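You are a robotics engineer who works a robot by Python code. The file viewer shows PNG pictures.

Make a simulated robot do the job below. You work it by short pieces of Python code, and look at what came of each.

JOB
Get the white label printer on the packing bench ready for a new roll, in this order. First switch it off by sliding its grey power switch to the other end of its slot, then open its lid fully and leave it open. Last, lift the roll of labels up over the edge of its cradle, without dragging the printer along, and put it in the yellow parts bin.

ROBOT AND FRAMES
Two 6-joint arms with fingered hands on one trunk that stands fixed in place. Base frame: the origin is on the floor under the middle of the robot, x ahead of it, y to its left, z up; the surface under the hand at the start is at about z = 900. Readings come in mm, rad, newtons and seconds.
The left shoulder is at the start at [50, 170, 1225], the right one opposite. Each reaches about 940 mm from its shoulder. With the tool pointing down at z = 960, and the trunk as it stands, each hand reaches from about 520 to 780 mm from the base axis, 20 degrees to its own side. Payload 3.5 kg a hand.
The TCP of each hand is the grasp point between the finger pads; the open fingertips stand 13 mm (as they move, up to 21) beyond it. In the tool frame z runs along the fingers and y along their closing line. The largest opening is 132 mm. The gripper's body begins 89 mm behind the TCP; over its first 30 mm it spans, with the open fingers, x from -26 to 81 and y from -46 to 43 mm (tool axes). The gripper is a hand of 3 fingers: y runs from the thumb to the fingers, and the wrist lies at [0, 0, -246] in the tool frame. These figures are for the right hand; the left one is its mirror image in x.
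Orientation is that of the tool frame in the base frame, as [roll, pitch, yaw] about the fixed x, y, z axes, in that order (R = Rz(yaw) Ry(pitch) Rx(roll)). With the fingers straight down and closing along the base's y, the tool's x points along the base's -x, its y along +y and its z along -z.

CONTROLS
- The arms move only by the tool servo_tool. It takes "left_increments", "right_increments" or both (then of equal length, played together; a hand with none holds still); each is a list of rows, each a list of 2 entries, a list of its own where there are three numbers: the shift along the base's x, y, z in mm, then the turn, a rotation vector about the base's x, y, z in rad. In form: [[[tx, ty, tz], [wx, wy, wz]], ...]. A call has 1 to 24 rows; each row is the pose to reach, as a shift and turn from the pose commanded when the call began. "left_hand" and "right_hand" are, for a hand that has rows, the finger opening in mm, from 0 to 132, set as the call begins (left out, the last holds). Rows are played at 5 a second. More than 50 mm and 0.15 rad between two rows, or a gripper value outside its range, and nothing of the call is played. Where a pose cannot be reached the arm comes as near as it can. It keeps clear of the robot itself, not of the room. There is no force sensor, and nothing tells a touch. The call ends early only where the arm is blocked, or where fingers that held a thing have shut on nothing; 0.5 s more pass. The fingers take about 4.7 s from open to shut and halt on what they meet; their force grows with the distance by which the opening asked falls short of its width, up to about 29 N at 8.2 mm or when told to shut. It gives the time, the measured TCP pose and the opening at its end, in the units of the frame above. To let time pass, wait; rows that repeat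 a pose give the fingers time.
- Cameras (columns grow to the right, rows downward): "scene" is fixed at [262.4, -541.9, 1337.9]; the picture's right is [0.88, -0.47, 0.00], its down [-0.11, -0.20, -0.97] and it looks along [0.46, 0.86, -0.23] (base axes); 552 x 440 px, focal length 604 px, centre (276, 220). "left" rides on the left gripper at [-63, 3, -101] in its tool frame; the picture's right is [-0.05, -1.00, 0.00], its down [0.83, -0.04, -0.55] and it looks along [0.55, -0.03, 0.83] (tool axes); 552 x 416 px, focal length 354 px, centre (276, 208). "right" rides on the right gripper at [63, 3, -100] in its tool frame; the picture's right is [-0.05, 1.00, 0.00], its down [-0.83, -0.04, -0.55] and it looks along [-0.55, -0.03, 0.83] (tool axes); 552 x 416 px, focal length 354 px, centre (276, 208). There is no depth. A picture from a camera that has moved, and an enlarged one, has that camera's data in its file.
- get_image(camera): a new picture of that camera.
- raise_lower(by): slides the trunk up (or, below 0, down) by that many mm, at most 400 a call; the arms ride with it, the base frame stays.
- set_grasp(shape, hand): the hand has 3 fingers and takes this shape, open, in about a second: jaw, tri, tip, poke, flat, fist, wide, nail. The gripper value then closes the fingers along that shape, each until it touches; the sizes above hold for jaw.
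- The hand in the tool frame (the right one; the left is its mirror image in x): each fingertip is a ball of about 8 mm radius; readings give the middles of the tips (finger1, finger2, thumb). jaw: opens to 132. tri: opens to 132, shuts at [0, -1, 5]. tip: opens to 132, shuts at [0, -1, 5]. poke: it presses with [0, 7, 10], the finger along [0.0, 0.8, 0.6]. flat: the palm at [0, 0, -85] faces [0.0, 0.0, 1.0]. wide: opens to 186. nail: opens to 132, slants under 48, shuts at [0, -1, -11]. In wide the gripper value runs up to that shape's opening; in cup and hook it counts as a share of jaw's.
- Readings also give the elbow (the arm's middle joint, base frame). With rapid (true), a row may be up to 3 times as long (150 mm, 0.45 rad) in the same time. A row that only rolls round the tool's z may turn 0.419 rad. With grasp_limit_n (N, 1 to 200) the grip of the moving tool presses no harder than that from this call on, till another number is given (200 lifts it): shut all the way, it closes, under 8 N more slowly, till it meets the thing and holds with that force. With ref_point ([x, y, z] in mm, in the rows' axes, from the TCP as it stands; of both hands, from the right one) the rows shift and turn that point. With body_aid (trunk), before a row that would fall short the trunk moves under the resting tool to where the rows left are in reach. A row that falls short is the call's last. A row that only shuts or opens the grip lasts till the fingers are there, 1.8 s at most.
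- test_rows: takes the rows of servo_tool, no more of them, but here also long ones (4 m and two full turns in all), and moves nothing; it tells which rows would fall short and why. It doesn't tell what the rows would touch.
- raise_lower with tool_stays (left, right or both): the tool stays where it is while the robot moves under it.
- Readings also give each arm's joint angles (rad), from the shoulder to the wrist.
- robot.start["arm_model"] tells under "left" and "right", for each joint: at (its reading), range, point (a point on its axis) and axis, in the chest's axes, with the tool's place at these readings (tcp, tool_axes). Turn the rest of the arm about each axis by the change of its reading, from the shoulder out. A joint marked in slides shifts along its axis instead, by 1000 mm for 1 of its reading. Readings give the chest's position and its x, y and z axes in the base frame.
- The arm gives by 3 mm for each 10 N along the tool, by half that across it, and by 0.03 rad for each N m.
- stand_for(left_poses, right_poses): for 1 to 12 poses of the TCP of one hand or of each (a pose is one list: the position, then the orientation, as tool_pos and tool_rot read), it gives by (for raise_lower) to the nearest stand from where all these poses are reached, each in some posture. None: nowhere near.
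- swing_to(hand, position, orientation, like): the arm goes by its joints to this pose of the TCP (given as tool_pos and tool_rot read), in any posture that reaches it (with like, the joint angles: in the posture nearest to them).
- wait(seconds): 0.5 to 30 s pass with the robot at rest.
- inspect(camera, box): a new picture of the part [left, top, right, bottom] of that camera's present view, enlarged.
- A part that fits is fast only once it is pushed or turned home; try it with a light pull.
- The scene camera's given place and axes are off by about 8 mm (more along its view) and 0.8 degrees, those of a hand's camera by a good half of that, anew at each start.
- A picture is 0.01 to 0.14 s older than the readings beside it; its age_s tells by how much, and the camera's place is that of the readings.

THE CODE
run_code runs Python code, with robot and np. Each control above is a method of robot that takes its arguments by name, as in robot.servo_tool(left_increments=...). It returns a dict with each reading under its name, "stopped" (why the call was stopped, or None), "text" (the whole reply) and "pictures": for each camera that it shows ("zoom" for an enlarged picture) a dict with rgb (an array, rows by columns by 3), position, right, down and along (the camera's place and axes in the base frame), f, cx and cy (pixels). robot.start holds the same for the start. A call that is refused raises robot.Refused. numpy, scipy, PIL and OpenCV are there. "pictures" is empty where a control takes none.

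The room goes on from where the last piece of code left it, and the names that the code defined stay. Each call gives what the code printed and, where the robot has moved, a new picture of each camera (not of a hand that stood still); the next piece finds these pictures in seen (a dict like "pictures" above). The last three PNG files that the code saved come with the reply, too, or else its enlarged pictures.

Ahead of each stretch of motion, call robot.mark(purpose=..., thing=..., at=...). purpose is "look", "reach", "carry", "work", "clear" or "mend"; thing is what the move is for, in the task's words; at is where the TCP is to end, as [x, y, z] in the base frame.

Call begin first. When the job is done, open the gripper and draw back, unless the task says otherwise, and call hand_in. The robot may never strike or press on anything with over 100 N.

Request:
begin()

```text
The code runs in /workdir/runs/start0.
clock: 0.0
left_tool_pos: [562.6, 364.2, 1229.3]
left_tool_rot: [-3.141, -0.001, -3.141]
left_gripper_width: 131.9
left_shape: jaw
left_fingertips: [[-12.6, 74.1, 5.0], [11.3, 73.9, 5.0], [-0.2, -75.2, 4.0]]
left_joint angles: [0.361, 2.002, 0.0, 0.183, 0.0, -2.002, 1.21]
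left_elbow: [478.6, 332.2, 1434.0]
right_tool_pos: [675.4, -134.8, 1204.3]
right_tool_rot: [-3.14, 0.0, -3.141]
right_gripper_width: 132.2
right_shape: jaw
right_fingertips: [[12.3, 74.5, 4.9], [-12.7, 73.0, 5.4], [0.0, -75.7, 4.4]]
right_joint angles: [-0.056, 1.92, 0.0, 0.244, 0.0, -1.92, -1.515]
right_elbow: [579.9, -142.4, 1419.1]
trunk travel left (down, up): [-710.0, 0.0]
chest position: [2.0, 0.7, 1223.5]
chest axes: [[1.0, -0.0002, -0.0011], [0.0002, 1.0, -0.0003], [0.0011, 0.0003, 1.0]]
at 0 s; pictures: scene, right, left
```

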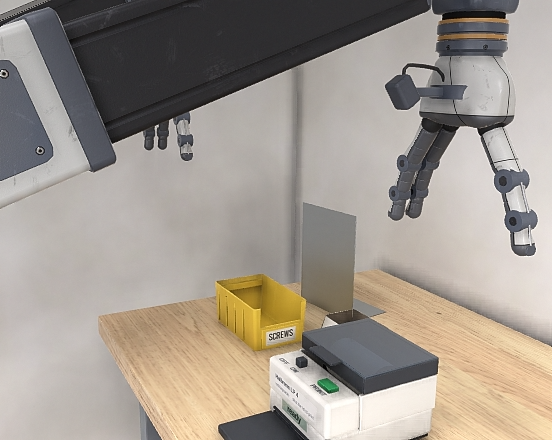

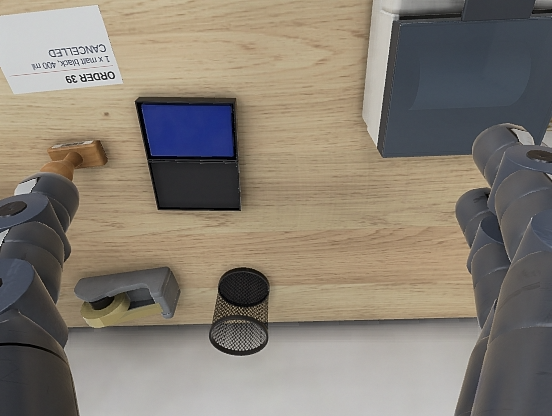

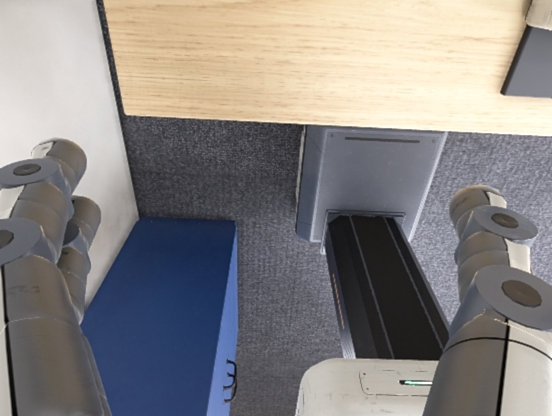

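```python
import json
from PIL import Image
np.set_printoptions(precision=3, suppress=True)
s=robot.start
print(s.keys())
for c,p in s['pictures'].items():
    print(c,{k:v for k,v in p.items() if k!='rgb'})
print(s['arm_model'])
z=robot.inspect(camera='scene',box=[250,300,450,440])
print(z['text'])
z2=robot.inspect(camera='scene',box=[265,340,355,410])
z3=robot.inspect(camera='scene',box=[200,190,400,360])
```

```text
dict_keys(['stopped', 'text', 'clock', 'left_tool_pos', 'left_tool_rot', 'left_gripper_width', 'left_shape', 'left_fingertips', 'left_joint angles', 'left_elbow', 'right_tool_pos', 'right_tool_rot', 'right_gripper_width', 'right_shape', 'right_fingertips', 'right_joint angles', 'right_elbow', 'trunk travel left (down, up)', 'chest position', 'chest axes', 'pictures', 'arm_model'])
scene {'position': array([ 262.4, -541.9, 1337.9]), 'right': array([ 0.881, -0.474,  0.   ]), 'down': array([-0.108, -0.202, -0.974]), 'along': array([ 0.461,  0.857, -0.229]), 'f': 604.4, 'cx': 276.0, 'cy': 220.0, 'age_s': 0.08}
right {'position': array([ 612. , -130.2, 1307.6]), 'right': array([ 0.05 ,  0.999, -0.   ]), 'down': array([ 0.832, -0.042,  0.554]), 'along': array([ 0.553, -0.028, -0.833]), 'f': 354.0, 'cx': 276.0, 'cy': 208.0, 'age_s': 0.082}
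left {'position': array([ 626.2,  367.1, 1329. ]), 'right': array([ 0.051, -0.999, -0.001]), 'down': array([-0.831, -0.042,  0.555]), 'along': array([-0.554, -0.027, -0.832]), 'f': 354.0, 'cx': 276.0, 'cy': 208.0, 'age_s': 0.073}
{'left': {'at': [0.36198, 2.00189, 0.0, 0.18274, 0.0, -2.00189, 1.20864], 'range': [[-1.8675, 1.8675], [0.66323, 2.40855], [0.0, 0.0], [0.0, 0.27925], [-2.86234, 2.86234], [-2.00713, 2.00713], [-3.00197, 3.00197]], 'point': [[48.8, 169.7, -129.1], [48.7, 169.6, 0.9], [303.4, 266.1, 126.5], [475.6, 331.3, 211.4], [475.6, 331.3, 211.4], [560.5, 363.5, 253.3], [560.6, 363.5, 188.3]], 'axis': [[-0.0011, -0.0003, 1.0], [0.3541, -0.9352, 0.0001], [0.0, 0.0, 0.0], [0.8492, 0.3216, 0.4189], [-0.8492, -0.3216, -0.4189], [0.3541, -0.9352, 0.0001], [-0.0011, -0.0003, 1.0]], 'slides': [False, False, False, True, False, False, False], 'tcp': [560.7, 363.5, 7.0], 'tool_axes': [[-1.0, 0.0002, -0.0011], [0.0002, 1.0, 0.0003], [0.0011, 0.0003, -1.0]]}, 'right': {'at': [-0.05498, 1.92056, 0.0, 0.2447, -0.00035, -1.91986, -1.51547], 'range': [[-1.8675, 1.8675], [0.66323, 2.40855], [0.0, 0.0], [0.0, 0.27925], [-2.86234, 2.86234], [-2.00713, 2.00713], [-3.00197, 3.00197]], 'point': [[48.8, -170.3, -129.2], [48.7, -170.4, 0.8], [330.0, -154.9, 103.9], [578.2, -141.3, 194.8], [578.2, -141.3, 194.8], [671.9, -136.1, 229.2], [672.0, -136.1, 164.2]], 'axis': [[0.0011, 0.0003, -1.0], [0.055, -0.9985, -0.0002], [0.0, 0.0, 0.0], [0.9377, 0.0515, 0.3437], [0.9377, 0.0515, 0.3437], [0.0549, -0.9985, 0.0001], [0.0017, 0.0, -1.0]], 'slides': [False, False, False, True, False, False, False], 'tcp': [672.3, -136.1, -17.2], 'tool_axes': [[-1.0, 0.0004, -0.0017], [0.0004, 1.0, 0.0], [0.0017, 0.0, -1.0]]}}
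2.76 times; it has an f, cx and cy of its own
at 0 s; pictures: 002_zoom.png, 003_zoom.png, 004_zoom.png
```

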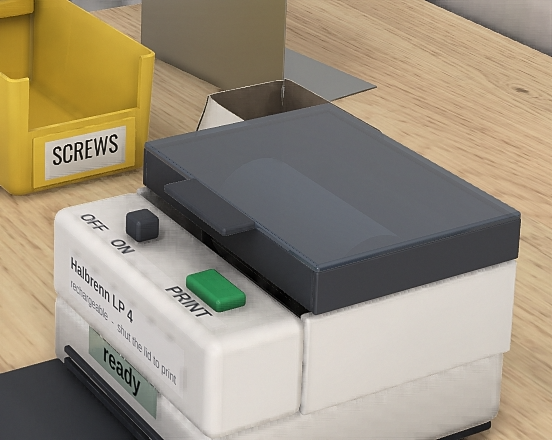

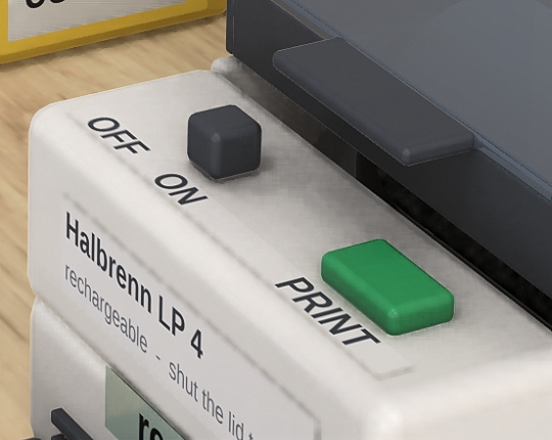

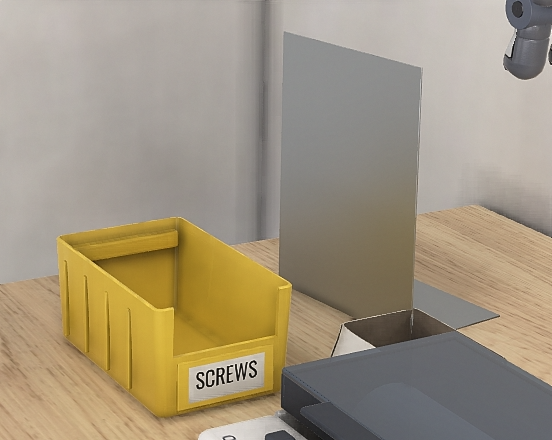

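```python
S0=s['pictures']['scene'];R0=s['pictures']['right'];L0=s['pictures']['left']
def ray(p,u,v):
    d=np.array(p['along'])+np.array(p['right'])*(u-p['cx'])/p['f']+np.array(p['down'])*(v-p['cy'])/p['f']
    return np.array(p['position'],float),d/np.linalg.norm(d)
def onz(p,u,v,z):
    o,d=ray(p,u,v); return o+d*(z-o[2])/d[2]
def tri(*obs):
    A=np.zeros((3,3));b=np.zeros(3)
    rs=[ray(*o) for o in obs]
    for o,d in rs:
        M=np.eye(3)-np.outer(d,d);A+=M;b+=M@o
    x=np.linalg.solve(A,b)
    return x,[round(float(np.linalg.norm(np.cross(x-o,d))),1) for o,d in rs]
def proj(p,X):
    r=np.array(X,float)-p['position'];zz=r@p['along']
    return np.array([p['cx']+p['f']*(r@p['right'])/zz,p['cy']+p['f']*(r@p['down'])/zz])
Z1=z['pictures']['zoom'];Z2=z2['pictures']['zoom'];Z3=z3['pictures']['zoom']
ZR=robot.inspect(camera='right',box=[340,0,552,170])['pictures']['zoom']
ZL=robot.inspect(camera='left',box=[420,0,552,130])['pictures']['zoom']
Z4=robot.inspect(camera='scene',box=[200,350,330,440])['pictures']['zoom']
for Z in (ZR,ZL,Z4): print(Z['rgb'].shape,Z['f'],Z['cx'],Z['cy'])
```

```text
(416, 552, 3) 866.2 -123.4 509.0
(416, 552, 3) 1132.7 -331.2 665.6
(440, 552, 3) 2566.6 322.7 -494.2
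at 0 s; pictures: 005_zoom.png, 006_zoom.png, 007_zoom.png
```

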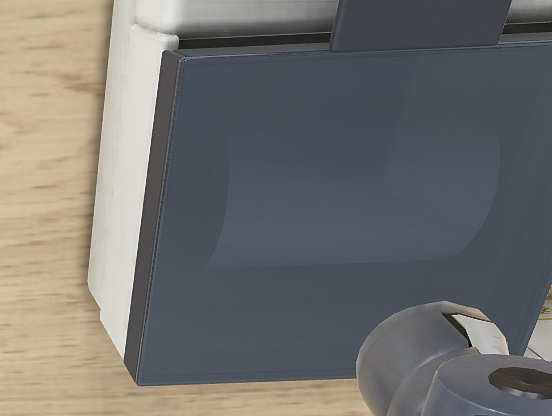

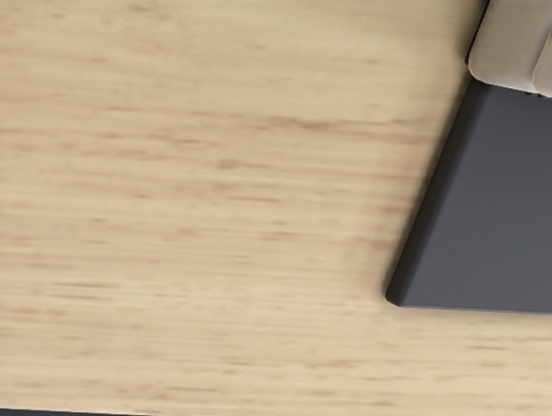

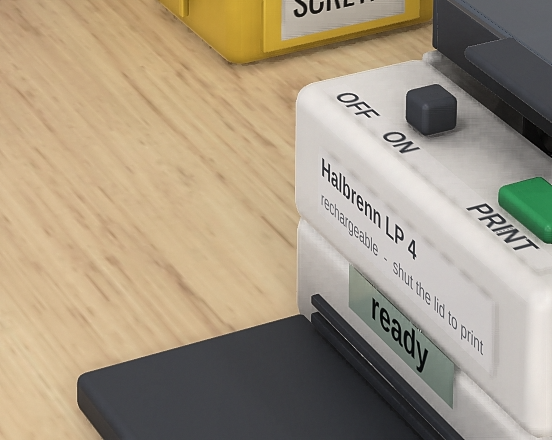

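```python
print('FR',tri((Z1,312,273),(ZR,181,57)))
print('BR',tri((Z1,520,214),(ZR,137,385)))
print('tabR',tri((Z2,474,136),(ZR,332,51)))
print('tabL',tri((Z2,338,39),(ZR,500,44)))
print('tray',tri((Z4,78,378),(ZL,394,303)))
for zz in (1020,1030,1040):
    print(zz,[onz(Z1,u,v,zz) for u,v in ((312,273),(520,214),(146,144),(331,103))])
    print(zz,[onz(ZR,u,v,zz) for u,v in ((181,57),(137,385))])
print('table corner',tri((S0,99,316),(L0,123,114)))
```

```text
FR (array([ 648.311,  -35.912, 1003.349]), [1.0, 1.0])
BR (array([ 760.399,  -37.124, 1004.586]), [1.0, 1.0])
tabR (array([ 649.327,    8.964, 1006.198]), [0.1, 0.1])
tabL (array([ 650.209,   60.42 , 1005.521]), [0.1, 0.1])
tray (array([521.343,  95.783, 910.233]), [1.2, 1.2])
1020 [array([ 628.476,  -60.298, 1020.   ]), array([ 736.432,  -60.15 , 1020.   ]), array([ 634.24 ,   76.593, 1020.   ]), array([ 739.749,   75.736, 1020.   ])]
1020 [array([ 647.055,  -41.739, 1020.   ]), array([ 753.618,  -42.375, 1020.   ])]
1030 [array([ 616.961,  -75.448, 1030.   ]), array([ 721.52 ,  -75.304, 1030.   ]), array([ 622.544,   57.137, 1030.   ]), array([ 724.733,   56.308, 1030.   ])]
1030 [array([ 645.837,  -44.815, 1030.   ]), array([ 748.694,  -45.429, 1030.   ])]
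1040 [array([ 605.445,  -90.597, 1040.   ]), array([ 706.609,  -90.458, 1040.   ]), array([ 610.847,   37.682, 1040.   ]), array([ 709.717,   36.879, 1040.   ])]
1040 [array([ 644.618,  -47.89 , 1040.   ]), array([ 743.77 ,  -48.482, 1040.   ])]
table corner (array([472.454, 547.082, 904.774]), [0.2, 0.2])
at 0 s; pictures: none, as the robot has not moved
```

```python
def onplane(p,u,v,ax,val):
    o,d=ray(p,u,v); return o+d*(val-o[ax])/d[ax]
print('lid',[onz(Z1,u,v,1004.5) for u,v in ((312,273),(520,214),(146,144),(331,103))])
print('tab',[onz(Z2,u,v,1005.5) for u,v in ((275,55),(338,39),(474,136),(408,154))])
print('tab low',onplane(Z2,408,165,1,9))
print('lid low edge',onplane(Z1,312,315,1,-37),onplane(Z1,519,257,1,-37))
print('body',[onplane(Z1,u,v,1,-37) for u,v in ((303,319),(300,413),(506,350),(498,422),(210,352),(205,430))])
for zz in (980,983,986):
  print(zz,'knob base',[onz(Z2,u,v,zz) for u,v in ((189,163),(215,182),(260,171))])
  print('  OFF ON',onz(Z2,118,135,zz),onz(Z2,180,189,zz),'deck far',onz(Z2,215,72,zz),onz(Z2,35,110,zz))
  print('  green',[onz(Z2,u,v,zz) for u,v in ((322,277),(393,335),(453,318))])
print('knob top',[onz(Z2,u,v,994) for u,v in ((189,114),(233,103),(261,125),(216,138))])
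print('bin bottom',[onz(Z3,u,v,902) for u,v in ((66,338),(160,417),(283,392))])
for zz in (965,975): print('bin top',[onz(Z3,u,v,zz) for u,v in ((57,237),(180,217),(291,284),(165,311))])
print('bookend',[onz(Z3,u,v,902) for u,v in ((412,337),(499,316),(416,280))])
```

```text
lid [array([ 646.325,  -36.816, 1004.5  ]), array([ 759.544,  -36.661, 1004.5  ]), array([ 652.37 ,  106.749, 1004.5  ]), array([ 763.023,  105.851, 1004.5  ])]
tab [array([ 634.742,   59.999, 1005.5  ]), array([ 650.273,   60.327, 1005.5  ]), array([ 650.088,   10.229, 1005.5  ]), array([ 634.437,    9.944, 1005.5  ])]
tab low [ 633.859    9.    1003.73 ]
lid low edge [646.964 -37.    985.376] [760.333 -37.    983.658]
body [array([642.425, -37.   , 984.766]), array([642.574, -37.   , 941.296]), array([756.221, -37.   , 938.878]), array([754.234, -37.   , 903.129]), array([596.895, -37.   , 982.378]), array([595.269, -37.   , 947.822])]
980 knob base [array([620.572,  70.481, 980.   ]), array([621.051,  60.633, 980.   ]), array([631.738,  60.41 , 980.   ])]
  OFF ON [613.756  88.662 980.   ] [613.168  61.393 980.   ] deck far [647.231 105.083 980.   ] [603.776 107.392 980.   ]
  green [array([619.339,  16.515, 980.   ]), array([619.325,  -8.804, 980.   ]), array([632.952,  -8.871, 980.   ])]
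983 knob base [array([617.569,  65.347, 983.   ]), array([618.045,  55.583, 983.   ]), array([628.642,  55.361, 983.   ])]
  OFF ON [610.811  83.376 983.   ] [610.228  56.336 983.   ] deck far [644.005  99.66  983.   ] [600.914 101.95  983.   ]
  green [array([616.347,  11.834, 983.   ]), array([616.333, -13.272, 983.   ]), array([629.846, -13.339, 983.   ])]
986 knob base [array([614.567,  60.214, 986.   ]), array([615.038,  50.532, 986.   ]), array([625.546,  50.313, 986.   ])]
  OFF ON [607.866  78.091 986.   ] [607.288  51.279 986.   ] deck far [640.779  94.237 986.   ] [598.053  96.507 986.   ]
  green [array([613.355,   7.153, 986.   ]), array([613.341, -17.741, 986.   ]), array([626.74 , -17.807, 986.   ])]
knob top [array([617.479,  65.357, 994.   ]), array([628.043,  65.414, 994.   ]), array([627.941,  54.06 , 994.   ]), array([616.881,  53.404, 994.   ])]
bin bottom [array([663.692, 426.535, 902.   ]), array([665.852, 280.083, 902.   ]), array([753.503, 275.261, 902.   ])]
bin top [array([673.652, 463.157, 965.   ]), array([773.3  , 461.819, 965.   ]), array([774.048, 300.622, 965.   ]), array([678.517, 297.354, 965.   ])]
bin top [array([662.624, 436.204, 975.   ]), array([759.599, 434.903, 975.   ]), array([760.327, 278.028, 975.   ]), array([667.358, 274.848, 975.   ])]
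bookend [array([881.916, 311.195, 902.   ]), array([961.642, 313.426, 902.   ]), array([951.459, 403.999, 902.   ])]
at 0 s; pictures: none, as the robot has not moved
```

```python
robot.mark(purpose='reach',thing='grey power switch',at=[626,45,990])
r=robot.set_grasp(shape='poke',hand='right')
print(r['text'])
ZH=robot.inspect(camera='scene',box=[360,60,552,270])['pictures']['zoom']
```

```text
clock: 1.6
left_tool_pos: [562.5, 364.3, 1229.3]
left_tool_rot: [-3.141, -0.001, -3.141]
left_gripper_width: 131.9
left_shape: jaw
left_fingertips: [[-12.6, 74.1, 5.0], [11.3, 73.9, 5.0], [-0.2, -75.2, 4.0]]
left_joint angles: [0.361, 2.002, 0.0, 0.183, 0.0, -2.004, 1.208]
left_elbow: [478.6, 332.2, 1434.0]
right_tool_pos: [675.3, -134.9, 1203.9]
right_tool_rot: [-3.14, -0.002, -3.141]
right_gripper_width: 0.1
right_shape: poke
right_fingertips: [[12.1, 15.9, -18.6], [-12.6, 16.2, -18.7], [0.2, 25.0, -15.1]]
right_joint angles: [-0.054, 1.92, 0.0, 0.244, 0.0, -1.92, -1.515]
right_elbow: [579.9, -142.4, 1419.1]
trunk travel left (down, up): [-710.0, 0.0]
chest position: [2.0, 0.7, 1223.5]
chest axes: [[1.0, 0.0, -0.0011], [0.0, 1.0, -0.0003], [0.0011, 0.0003, 1.0]]
at 2 s; pictures: scene, right, 009_zoom.png
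```

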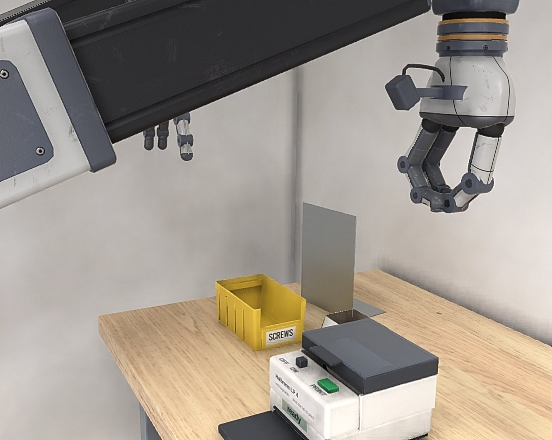

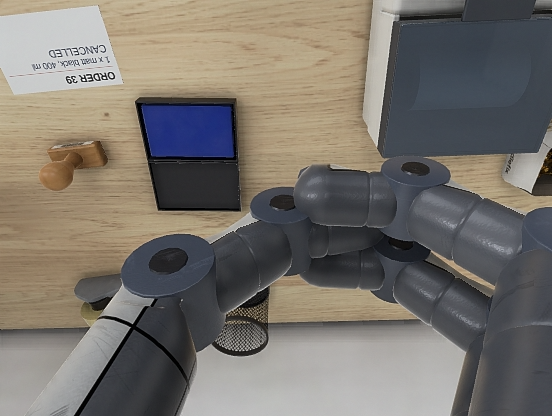

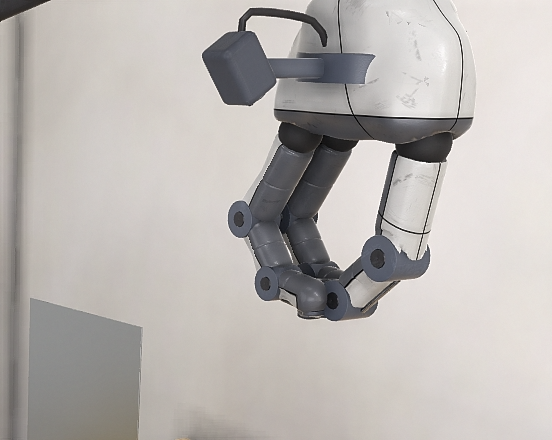

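```python
r=robot.wait(seconds=0.5)
print(r['right_fingertips'],r['right_gripper_width'],r['clock'])
ZH=robot.inspect(camera='scene',box=[380,120,520,232])['pictures']['zoom']
```

```text
[[12.2, 17.4, -21.0], [-12.8, 16.2, -21.2], [0.3, 26.0, -18.8]] 0.1 2.1
at 2 s; pictures: scene, 012_zoom.png
```

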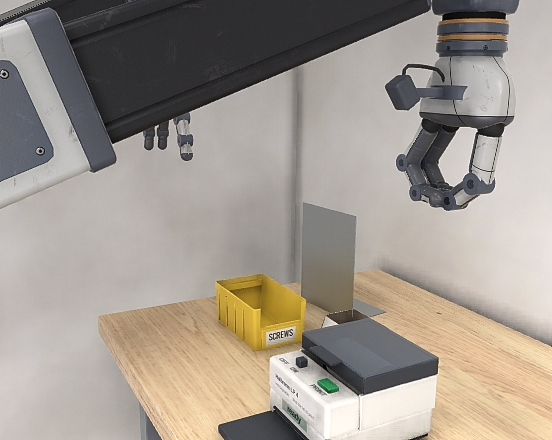

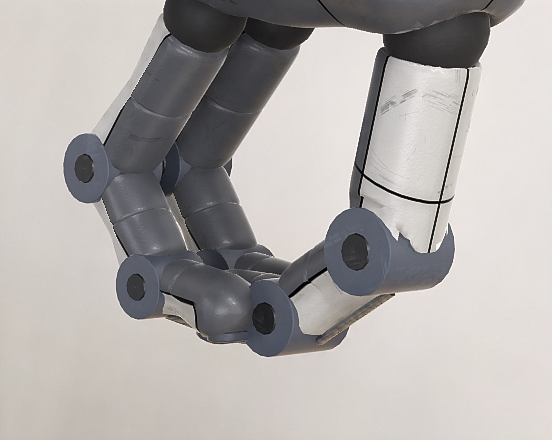

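```python
r=robot.wait(seconds=1.0)
print(r['right_fingertips'],r['right_gripper_width'],r['clock'])
ZH=robot.inspect(camera='scene',box=[380,120,520,232])['pictures']['zoom']
```

```text
[[11.7, 19.9, -21.8], [-11.8, 19.2, -21.8], [0.0, 27.4, -20.5]] 0.1 3.1
at 3 s; pictures: scene, 015_zoom.png
```

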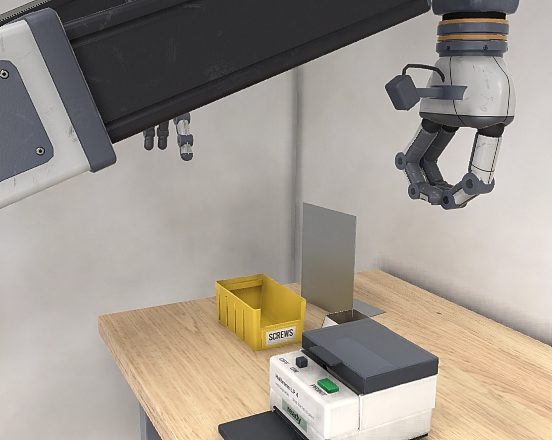

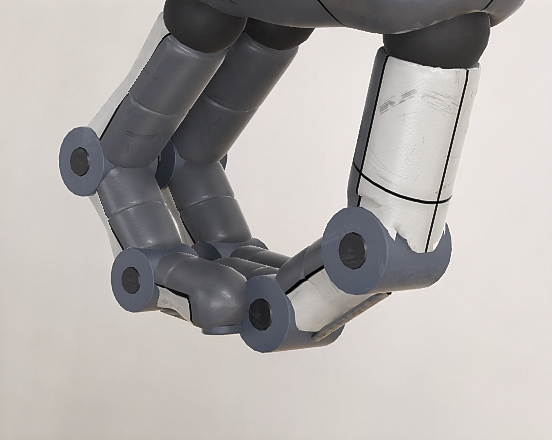

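```python
from scipy.spatial.transform import Rotation as Rot, Slerp
robot.mark(purpose='mend',thing='right hand shape',at=[675,-135,1204])
r=robot.set_grasp(shape='jaw',hand='right')
print(r['right_fingertips'],r['right_gripper_width'],r['clock'])
last=r
Rdown=Rot.from_matrix(np.diag([-1.,1,-1]))
def pitchR(p): return Rot.from_rotvec([0,-np.radians(p),0])*Rdown
def pose(h,rd=None):
    rd=rd or last
    return np.array(rd[h+'_tool_pos'],float),Rot.from_euler('xyz',rd[h+'_tool_rot'])
cmd={h:(pose(h,s)[0],Rdown) for h in ('left','right')}
def rows(h,poses):
    p0,R0_=cmd[h]
    return [[list(map(float,p-p0)),list(map(float,(R*R0_.inv()).as_rotvec()))] for p,R in poses]
def ease(n):
    t=np.arange(1,n+1)/n
    return 0.5*t+0.5*(3*t**2-2*t**3)
def bez(P,t):
    P=[np.array(p,float) for p in P]
    while len(P)>1: P=[a+(b-a)*t for a,b in zip(P[:-1],P[1:])]
    return P[0]
def path(a,b,n,via=()):
    sl=Slerp([0,1],Rot.concatenate([a[1],b[1]]))
    return [(bez([a[0],*via,b[0]],t),sl(min(t,1))) for t in ease(n)]
def play(left=None,right=None,**kw):
    global last
    if left: kw['left_increments']=rows('left',left)
    if right: kw['right_increments']=rows('right',right)
    last=robot.servo_tool(**kw)
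    for h,P in (('left',left),('right',right)):
        if P:
            cmd[h]=P[-1]
            p,R=pose(h)
            print(h,'pos',p,'err',p-P[-1][0],'roterr',(R*P[-1][1].inv()).as_rotvec(),'w',last[h+'_gripper_width'],'tips',last[h+'_fingertips'])
            print('   tips base',[p+R.apply(t) for t in last[h+'_fingertips']],'q',last[h+'_joint angles'])
    print('stopped',last['stopped'],'clock',last['clock'],'chest',last['chest position'])
    return last
pre=(np.array([588.,120,1045]),pitchR(50))
P=path(cmd['right'],pre,11,via=[(610,40,1160)])
print(robot.test_rows(right_increments=rows('right',P))['text'])
```

```text
[[12.3, 78.7, 5.1], [-12.0, 78.1, 5.3], [0.0, -76.5, 4.3]] 132.0 4.0
every row is in reach
right fingertips at the last pose, as now bent (base frame): [[582.0, 197.0, 1035.0], [598.0, 197.0, 1053.0], [589.0, 43.0, 1045.0]]
at 4 s; pictures: scene, right
```

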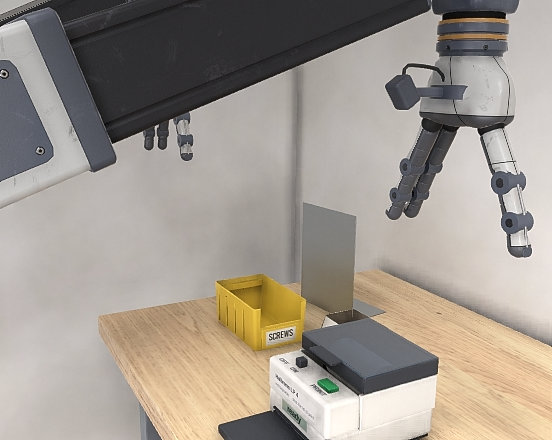

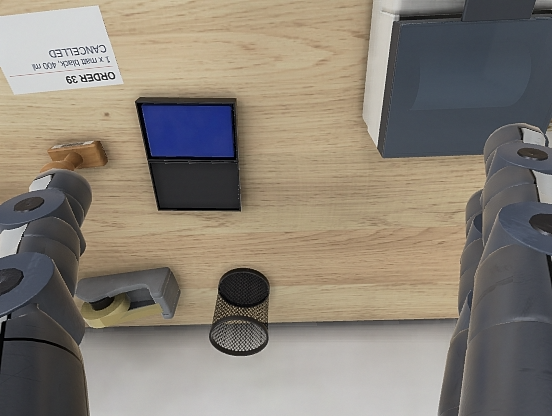

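```python
robot.mark(purpose='reach',thing='grey power switch',at=[620,120,993])
play(right=P)
```

```text
right pos [ 585.1  119.4 1047.3] err [-2.9 -0.6  2.3] roterr [-0.001  0.002  0.001] w 132.0 tips [[12.1, 73.9, 4.2], [-12.1, 74.0, 4.8], [0.2, -75.1, 4.3]]
   tips base [array([ 580.418,  193.281, 1035.263]), array([ 596.463,  193.422, 1053.389]), array([ 588.364,   44.301, 1044.455])] q [-0.695, 1.531, 0.0, 0.031, -0.668, -0.909, -0.63]
stopped None clock 7.3 chest [1.7, 1.0, 1223.6]
at 7 s; pictures: scene, right
```

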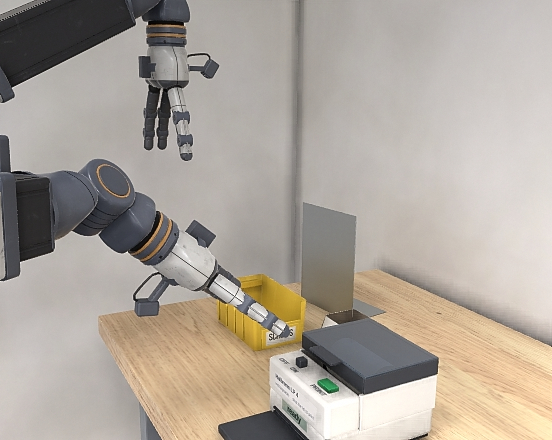

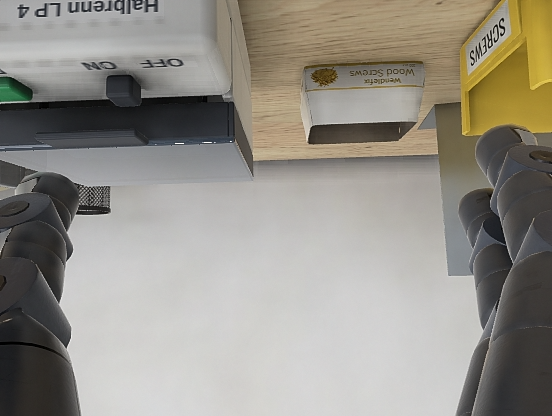

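```python
R1=seen['right'];S1=seen['scene'];rd1=last
ZA=robot.inspect(camera='right',box=[0,40,170,168])['pictures']['zoom']
ZB=robot.inspect(camera='right',box=[130,60,300,188])['pictures']['zoom']
ZC=robot.inspect(camera='scene',box=[240,295,340,375])['pictures']['zoom']
p,R=pose('right')
th=p+R.apply(last['right_fingertips'][2])
print(proj(ZC,th),proj(R1,th),proj(R1,p+R.apply(last['right_fingertips'][0])),proj(R1,p+R.apply(last['right_fingertips'][1])))
print(R1['position'])
```

```text
[241.944 197.92 ] [ 57.12  196.787] [500.378 144.898] [479.575 207.026]
[ 468.2  124.  1065.3]
at 7 s; pictures: 022_zoom.png, 023_zoom.png, 024_zoom.png
```

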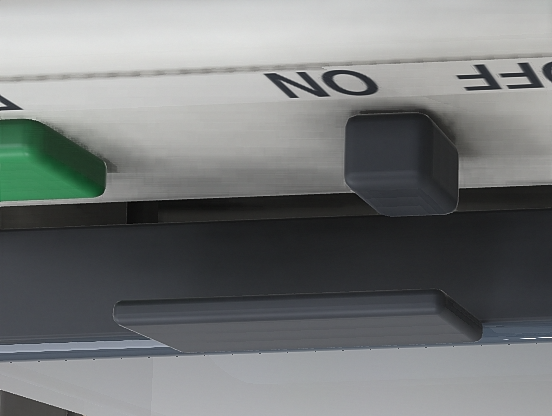

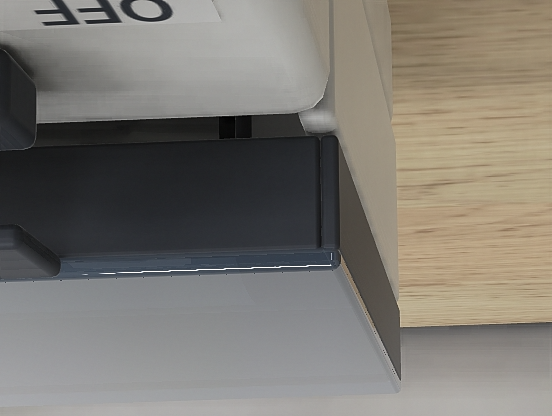

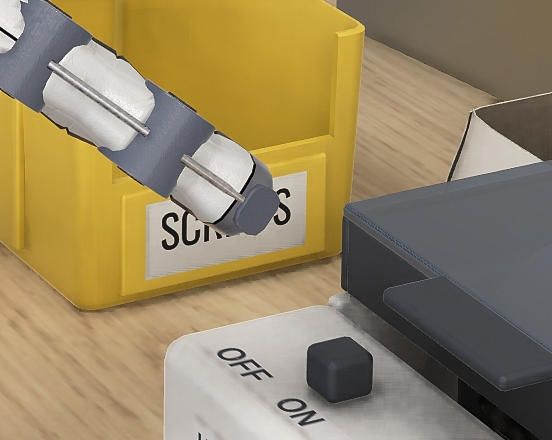

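```python
print('knob top',tri((ZA,403,196),(Z2,225,120)))
print('knob base front -y',tri((ZA,346,114),(Z2,215,182)))
print('knob base front +y',tri((ZA,425,111),(Z2,189,163)))
print('ON',tri((ZA,322,84),(Z2,180,189)),'OFF',tri((ZB,104,11),(Z2,118,135)))
print('tab front +y top',tri((ZA,441,306),(Z2,273,55)))
print('tab front -y top',tri((ZA,113,318),(Z2,408,154)))
print('tab front -y bot',tri((ZA,115,301),(Z2,408,166)))
print('tab base +y',tri((ZA,482,341),(Z2,338,39),(ZR,500,44)))
print('lid FL top',tri((ZB,340,268),(ZC,344,206)))
print('lid FL bot',tri((ZB,338,136),(ZC,342,291)))
print('lid BL top',tri((ZB,401,392),(Z1,331,103)))
print('green back +y top',tri((ZA,105,196),(Z2,384,238)))
print('box top', tri((R1,311,125),(Z3,345,323)),tri((R1,417,122),(Z3,345,323)),tri((R1,398,140),(Z3,414,309)))
print('bin', tri((R1,463,135),(Z3,291,284)), tri((R1,461,47),(Z3,283,392)))
```

```text
knob top (array([618.897,  53.563, 996.966]), [0.4, 0.4])
knob base front -y (array([613.487,  48.088, 987.244]), [0.2, 0.2])
knob base front +y (array([613.694,  58.67 , 986.969]), [0.1, 0.1])
ON (array([605.807,  48.922, 987.178]), [0.2, 0.2]) OFF (array([606.169,  75.249, 987.371]), [0.3, 0.3])
tab front +y top (array([ 630.44 ,   53.925, 1008.708]), [0.3, 0.3])
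tab front -y top (array([ 630.656,    4.556, 1008.285]), [0.5, 0.5])
tab front -y bot (array([ 630.786,    4.674, 1005.661]), [0.5, 0.5])
tab base +y (array([ 647.812,   55.321, 1009.275]), [2.1, 1.3, 2.9])
lid FL top (array([ 646.844,   98.832, 1009.437]), [0.3, 0.3])
lid FL bot (array([646.728,  99.058, 987.301]), [0.4, 0.4])
lid BL top (array([ 757.118,   98.217, 1008.594]), [0.2, 0.2])
green back +y top (array([626.342,   5.765, 991.2  ]), [0.4, 0.4])
box top (array([714.929, 147.351, 990.685]), [12.1, 12.1]) (array([781.468, 245.732, 956.138]), [0.6, 0.6]) (array([834.706, 245.013, 956.108]), [0.8, 0.8])
bin (array([757.179, 272.922, 977.716]), [0.4, 0.4]) (array([755.117, 277.676, 901.472]), [0.7, 0.7])
at 7 s; pictures: none, as the robot has not moved
```

```python
import cv2
def overlay(Z,pts,name,rad=None):
    im=np.ascontiguousarray(Z['rgb']).copy()
    for X in pts:
        u,v=proj(Z,X); 
        cv2.drawMarker(im,(int(round(u)),int(round(v))),(255,0,0),cv2.MARKER_CROSS,8,1)
        if rad:
            d=np.array(X)-Z['position'];d/=np.linalg.norm(d)
            a=np.cross(d,[0.1,0.2,1]);a/=np.linalg.norm(a);b=np.cross(d,a)
            pl=np.array([proj(Z,X+rad*(a*np.cos(t)+b*np.sin(t))) for t in np.linspace(0,2*np.pi,40)])
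            cv2.polylines(im,[np.round(pl).astype(np.int32)],True,(255,0,0),1)
    if name: Image.fromarray(im).save(name)
    return im
def tips(h,rd=None):
    rd=rd or last
    p,R=pose(h,rd); return [p+R.apply(t) for t in rd[h+'_fingertips']]
ZT=robot.inspect(camera='right',box=[0,150,110,233])['pictures']['zoom']
ZF=robot.inspect(camera='right',box=[400,115,552,230])['pictures']['zoom']
ZLH=robot.inspect(camera='scene',box=[125,105,215,177])['pictures']['zoom']
a=overlay(ZT,tips('right'),None,8);b=overlay(ZF,tips('right'),None,8)
Image.fromarray(np.hstack([a,b])).save('a.png')
a=overlay(ZC,tips('right'),None,8);b=overlay(ZLH,tips('left'),None,8)
Image.fromarray(np.hstack([a,b])).save('b.png')
```

```text
at 7 s; pictures: a.png, b.png
```

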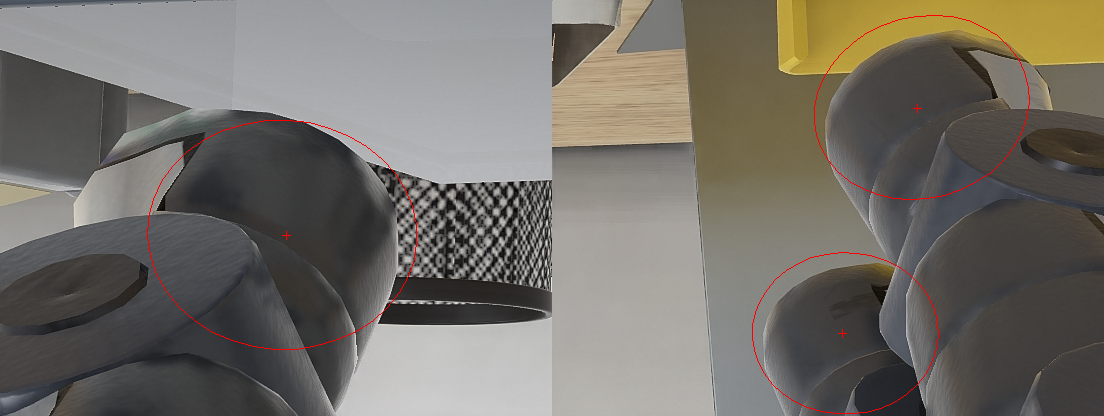

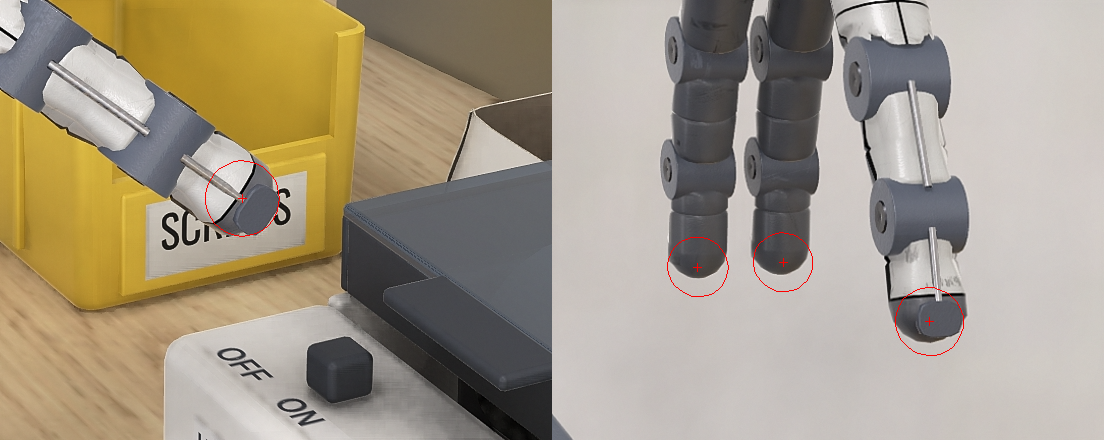

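```python
from scipy.optimize import least_squares
def corr(p,x):
    M=np.array([p['right'],p['down'],p['along']],float).T
    U,_,Vt=np.linalg.svd(M);M=U@Vt
    M2=M@Rot.from_rotvec(x[3:6]).as_matrix()
    q=dict(p);q['position']=np.array(p['position'])+M@x[:3];q['right'],q['down'],q['along']=M2.T
    return q
CI={'s':0,'r':1,'l':2}
feats={
'FR':[('s',Z1,312,272),('r',ZR,181,57)],
'BR':[('s',Z1,520,213),('r',ZR,137,385)],
'FL':[('r',ZB,340,268),('s',ZC,344,206)],
'BL':[('r',ZB,401,392),('s',Z1,331,103)],
'FLb':[('r',ZB,338,136),('s',ZC,342,291)],
'tabR':[('s',Z2,474,136),('r',ZR,332,51),('r',ZA,183,352)],
'tabL':[('s',Z2,338,39),('r',ZR,500,44),('r',ZA,482,341)],
'tabFL':[('r',ZA,441,306),('s',Z2,273,55)],
'tabFR':[('r',ZA,113,318),('s',Z2,408,154)],
'tabFRb':[('r',ZA,115,301),('s',Z2,408,166)],
'tray':[('s',Z4,78,378),('l',ZL,394,303)],
'table':[('s',S0,99,316),('l',L0,123,114)],
'knobtop':[('r',ZA,403,196),('s',Z2,225,120)],
'knobb1':[('r',ZA,346,114),('s',Z2,215,182)],
'knobb2':[('r',ZA,425,111),('s',Z2,189,163)],
'ON':[('r',ZA,322,84),('s',Z2,180,189)],
'OFF':[('r',ZB,104,11),('s',Z2,118,135)],
'green':[('r',ZA,105,196),('s',Z2,384,238)],
'box1':[('r',R1,417,122),('s',Z3,345,323)],
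'box2':[('r',R1,398,140),('s',Z3,414,309)],
'bin1':[('r',R1,463,135),('s',Z3,291,284)],
'bin2':[('r',R1,461,47),('s',Z3,283,392)],
}
tr=tips('right',rd1);tl=tips('left',rd1)
known=[('r',ZT,256,249,tr[2]),('r',ZF,377,125,tr[0]),('r',ZF,301,346,tr[1]),
('s',ZC,238,194,tr[2]),('s',ZLH,146,248,tl[1]),('s',ZLH,231,246,tl[0]),('s',ZLH,375,309,tl[2])]
def BA():
    names=list(feats)
    X0=np.array([tri(*[o[1:] for o in feats[n]])[0] for n in names])
    def res(x):
        C=x[:18].reshape(3,6);X=dict(zip(names,x[18:].reshape(-1,3)));out=[]
        out+=list(C[0]/[5,5,8,.008,.008,.008])+list(C[1]/[2.8,2.8,4,.005,.005,.005])+list(C[2]/[2.8,2.8,4,.005,.005,.005])
        for n in names:
            for c,p,u,v in feats[n]:
                o,d=ray(corr(p,C[CI[c]]),u,v);out+=list(np.cross(X[n]-o,d)/0.7)
        for c,p,u,v,Xk in known:
            o,d=ray(corr(p,C[CI[c]]),u,v);out+=list(np.cross(Xk-o,d)/1.2)
        for n in ('BR','FL','BL'): out.append((X[n][2]-X['FR'][2])/0.7)
        return np.array(out)
    sol=least_squares(res,np.r_[np.zeros(18),X0.ravel()],loss='soft_l1',x_scale=np.r_[np.tile([1,1,1,.002,.002,.002],3),np.ones(X0.size)])
    C=sol.x[:18].reshape(3,6);X=dict(zip(names,sol.x[18:].reshape(-1,3)))
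    print(sol.cost);print(C)
    return C,X
print(proj(ZLH,tl[0]),proj(ZLH,tl[1]))
C,X=BA()
for n in X: print(n,X[n].round(1))
```

```text
[230.635 261.839] [145.463 266.538]
7.395649555713679
[[ 1.244 -1.939  3.617 -0.005 -0.001 -0.006]
 [ 0.678 -1.197  2.732  0.002 -0.001 -0.01 ]
 [ 0.834 -1.892 -1.684  0.003  0.002 -0.   ]]
FR [ 646.4  -39.6 1007.2]
BR [ 757.1  -39.6 1007.3]
FL [ 648.4   99.3 1007.7]
BL [ 758.2   98.7 1007.2]
FLb [648.1  99.2 986. ]
tabR [ 647.7    5.4 1008.1]
tabL [ 647.6   54.6 1008.2]
tabFL [ 632.    54.4 1007.7]
tabFR [ 632.4    5.2 1007.6]
tabFRb [ 632.6    5.3 1005. ]
tray [524.   94.1 909.2]
table [473.9 548.  899.1]
knobtop [620.6  53.9 996. ]
knobb1 [615.2  48.4 986.3]
knobb2 [615.4  58.9 986. ]
ON [607.6  49.2 986.2]
OFF [607.8  75.4 986.3]
green [628.1   6.2 990.6]
box1 [781.7 244.9 954. ]
box2 [834.9 244.3 953.9]
bin1 [757.4 272.  975.3]
bin2 [755.1 275.8 899.6]
at 7 s; pictures: none, as the robot has not moved
```

```python
TH=np.array([0.1,-75.2,4.2])
def thumbpose(t,pit):
    R=pitchR(pit); return (np.array(t,float)-R.apply(TH),R)
cmd['right']=(pose('right')[0],cmd['right'][1])
tgt=thumbpose([620.5,34,998],65)
P=path(cmd['right'],tgt,6,via=[(602,111,1015)])
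t=robot.test_rows(right_increments=rows('right',P))['text'];print(t)
assert 'every row is in reach' in t
robot.mark(purpose='reach',thing='grey power switch',at=list(map(float,tgt[0])))
play(right=P)
def zoom(cam,box):
    Z=robot.inspect(camera=cam,box=box)['pictures']['zoom'];return Z
def cz(Z,c): return corr(Z,C[CI[c]])
Za=zoom('right',[0,130,160,250]);Zb=zoom('scene',[265,325,355,397])
```

```text
every row is in reach
right fingertips at the last pose, as now bent (base frame): [[617.0, 183.0, 987.0], [627.0, 183.0, 1008.0], [621.0, 34.0, 998.0]]
right pos [617.8 109.  999.3] err [ 1.064 -0.2   -0.566] roterr [-0.001  0.005  0.002] w 132.0 tips [[12.1, 73.9, 4.2], [-12.1, 74.0, 4.8], [0.2, -75.1, 4.3]]
   tips base [array([616.264, 182.888, 986.516]), array([ 627.153,  183.026, 1008.136]), array([621.763,  33.907, 997.332])] q [-0.679, 1.306, 0.0, 0.038, -1.194, -0.656, -0.136]
stopped None clock 8.9 chest [1.7, 1.0, 1223.6]
at 9 s; pictures: scene, right, 030_zoom.png, 031_zoom.png
```

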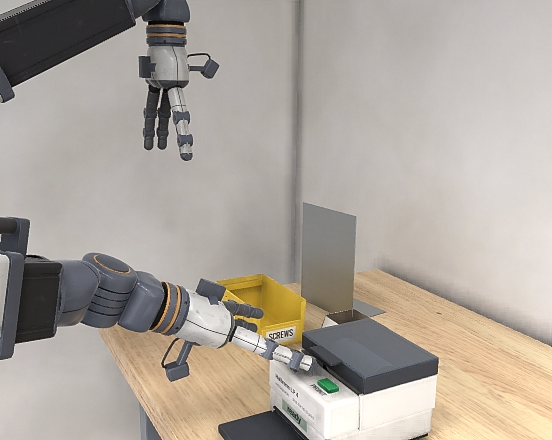

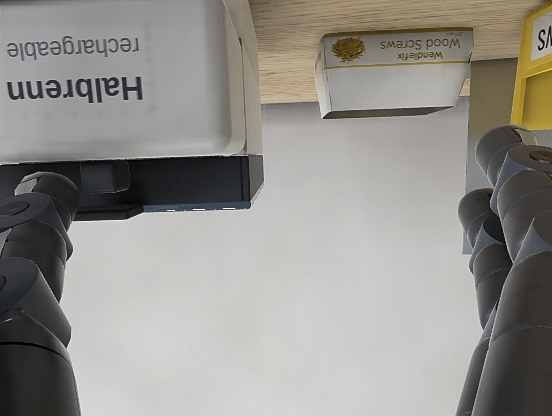

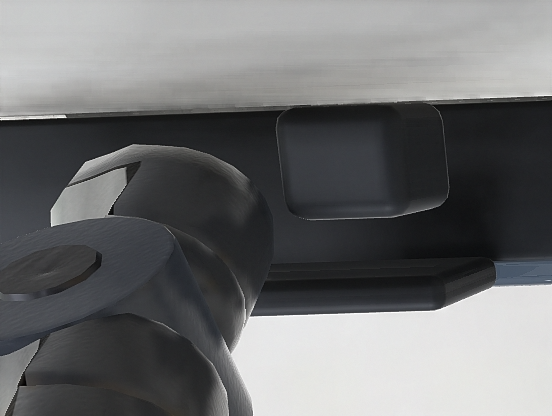

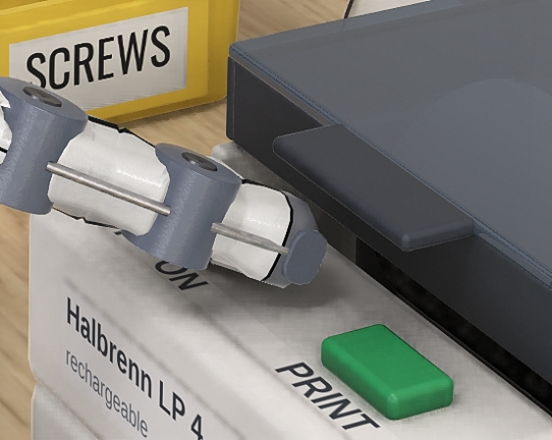

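```python
R2=seen['right'];rd2=last
tgt=(cmd['right'][0]+[-0.5,22,-1],cmd['right'][1])
robot.mark(purpose='work',thing='grey power switch',at=list(map(float,tgt[0])))
play(right=path(cmd['right'],tgt,6))
Za2=zoom('right',[0,100,220,266]);Zb2=zoom('scene',[255,340,365,428])
def kn(Z,u,v): return onplane(cz(Z,'r'),u,v,0,615.3)
print(kn(Za,280,160),kn(Za,398,160),kn(Za,340,218))
```

```text
right pos [617.2 129.8 999.6] err [ 0.964 -1.4    0.734] roterr [-0.001  0.005  0.002] w 131.6 tips [[12.1, 73.9, 4.2], [-12.1, 74.0, 4.8], [-0.1, -75.7, 4.2]]
   tips base [array([615.664, 203.688, 986.816]), array([ 626.553,  203.826, 1008.436]), array([621.202,  54.107, 997.946])] q [-0.717, 1.314, 0.0, 0.051, -1.19, -0.693, -0.127]
stopped None clock 10.4 chest [1.7, 1.0, 1223.6]
[615.3    49.392 989.632] [615.3    60.442 990.015] [615.3    54.419 995.21 ]
at 10 s; pictures: scene, right, 034_zoom.png, 035_zoom.png
```

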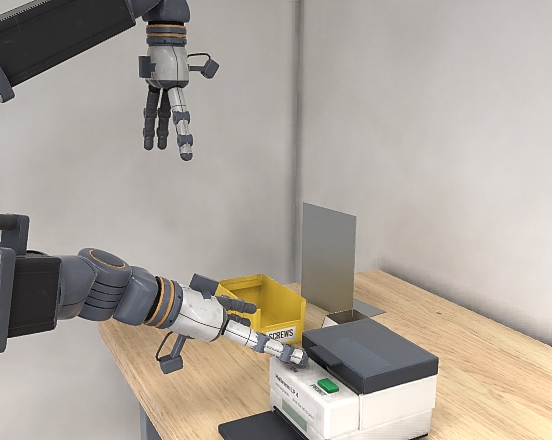

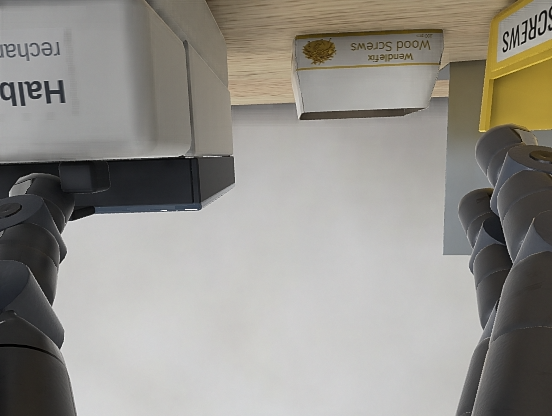

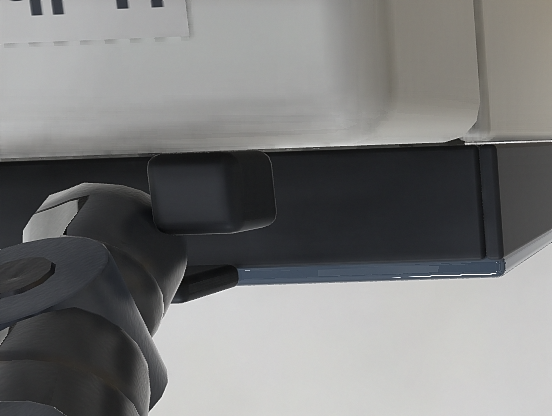

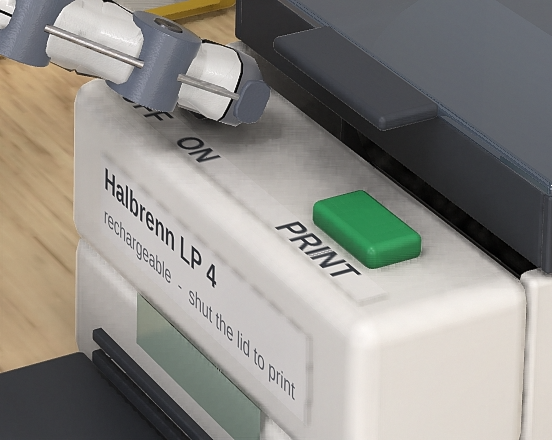

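```python
print(kn(Za2,150,192),kn(Za2,234,192),kn(Za2,195,234))
print('lid corner',onplane(cz(Za2,'r'),503,275,0,648.3),onplane(cz(R2,'r'),250.5,208,0,648.3))
def shift(A,B,box):
    l,t,r_,b=box
    a=cv2.cvtColor(A['rgb'][t:b,l:r_],cv2.COLOR_RGB2GRAY).astype(np.float32);bb=cv2.cvtColor(B['rgb'][t:b,l:r_],cv2.COLOR_RGB2GRAY).astype(np.float32)
    w=cv2.createHanningWindow(a.shape[::-1],cv2.CV_32F)
    return cv2.phaseCorrelate(a,bb,w)
Z1b=zoom('scene',[250,300,450,440])
print(shift(Z1,Z1b,[60,260,260,350]),shift(Z1,Z1b,[440,180,550,300]))
```

```text
[615.3    64.982 989.503] [615.3    75.842 989.895] [615.3    70.155 995.084]
lid corner [ 648.3    101.523 1006.561] [ 648.3     99.893 1006.542]
((-0.014025496195230858, -0.00039305265989497684), 0.9936881060335371) ((-0.04863144675177722, 0.05704159932322739), 0.9813460008965598)
at 10 s; pictures: 037_zoom.png
```

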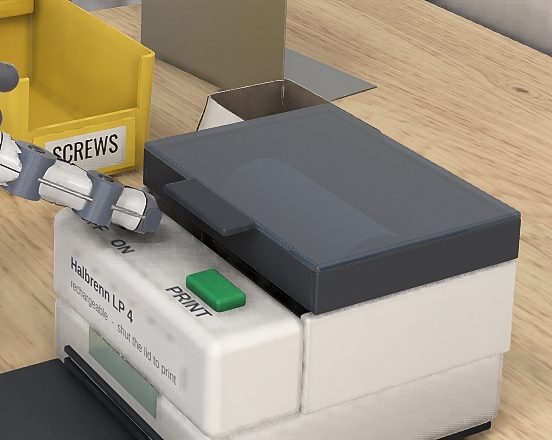

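```python
tgt=(cmd['right'][0]+[0,3,0],cmd['right'][1])
robot.mark(purpose='work',thing='grey power switch',at=list(map(float,tgt[0])))
play(right=path(cmd['right'],tgt,2))
Za3=zoom('right',[0,100,220,266])
Z1b=zoom('scene',[250,300,450,440])
print(shift(Z1,Z1b,[60,260,260,350]),shift(Z1,Z1b,[440,180,550,300]))
print('knob',shift(Za2,Za3,[190,140,300,250]),'lid',shift(Za2,Za3,[420,130,550,300]))
```

```text
right pos [618.5 133.4 998.9] err [ 2.264 -0.8    0.034] roterr [-0.002  0.003  0.002] w 131.3 tips [[12.1, 73.9, 4.2], [-12.1, 74.0, 4.8], [0.1, -74.9, 4.1]]
   tips base [array([616.969, 207.271, 986.019]), array([ 627.814,  207.44 , 1007.66 ]), array([622.35 ,  58.506, 997.21 ])] q [-0.723, 1.314, 0.0, 0.054, -1.19, -0.7, -0.126]
stopped None clock 11.3 chest [1.6, 0.9, 1223.6]
((-0.00934737352331183, 0.01161778363941579), 0.9934360965092977) ((-0.03809793702029651, 0.03716074816882298), 0.9846594148212009)
knob ((10.177770644234919, 1.7848780114149676), 0.7243420679039425) lid ((-21.10235072112242, 2.8323797713970436), 0.7265611728621117)
at 11 s; pictures: scene, right, 039_zoom.png, 040_zoom.png
```

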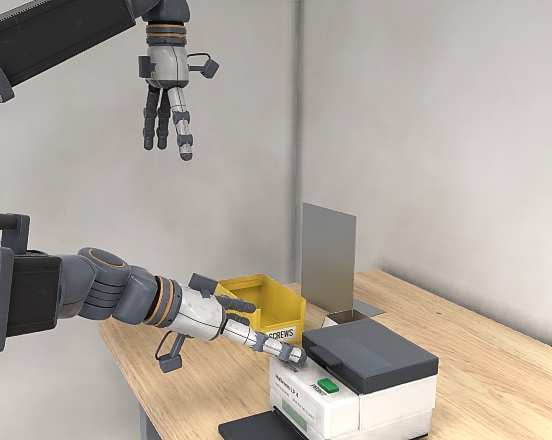

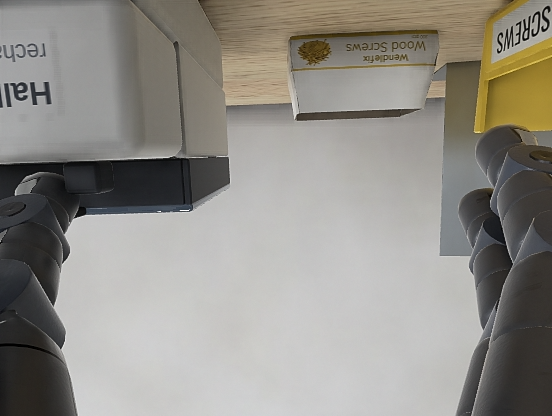

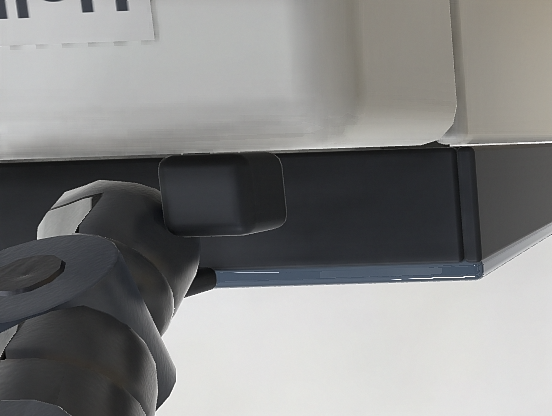

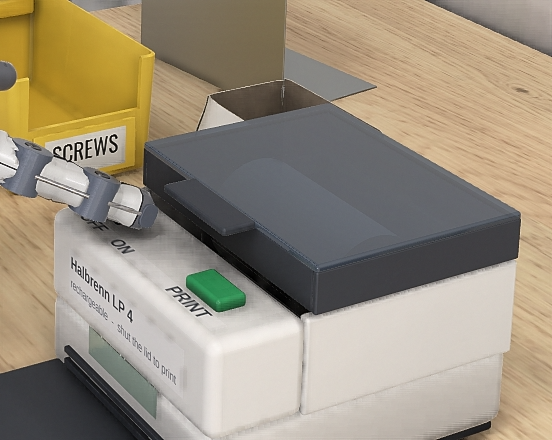

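```python
print(kn(Za3,161,194),kn(Za3,244,194))
tgt=(cmd['right'][0]+[-1,4,0],cmd['right'][1])
robot.mark(purpose='work',thing='grey power switch',at=list(map(float,tgt[0])))
play(right=path(cmd['right'],tgt,2))
Za4=zoom('right',[0,100,220,266])
Z1b=zoom('scene',[250,300,450,440])
print(shift(Z1,Z1b,[60,260,260,350]),shift(Z1,Z1b,[440,180,550,300]))
print('knob',shift(Za3,Za4,[190,140,300,250]),'lid',shift(Za3,Za4,[400,130,550,300]))
```

```text
[615.3    67.881 989.924] [615.3    78.589 990.283]
right pos [616.6 136.  998.5] err [ 1.364 -2.2   -0.366] roterr [-0.002  0.004  0.002] w 131.1 tips [[12.1, 73.9, 4.2], [-12.1, 74.0, 4.8], [0.1, -74.9, 4.1]]
   tips base [array([615.056, 209.871, 985.62 ]), array([ 625.923,  210.04 , 1007.25 ]), array([620.448,  61.106, 996.807])] q [-0.728, 1.316, 0.0, 0.056, -1.19, -0.703, -0.124]
stopped None clock 12.1 chest [1.8, 0.9, 1223.5]
((-0.021467835129129753, 0.0003651148929009196), 0.9942651201883952) ((-0.0393025974020631, 0.03278777392525711), 0.986034633980857)
knob ((3.028287439245574, 0.7592072732188555), 0.7964423325326707) lid ((-16.423938434080895, 1.0128742219106783), 0.7166420947180854)
at 12 s; pictures: scene, right, 043_zoom.png, 044_zoom.png
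```

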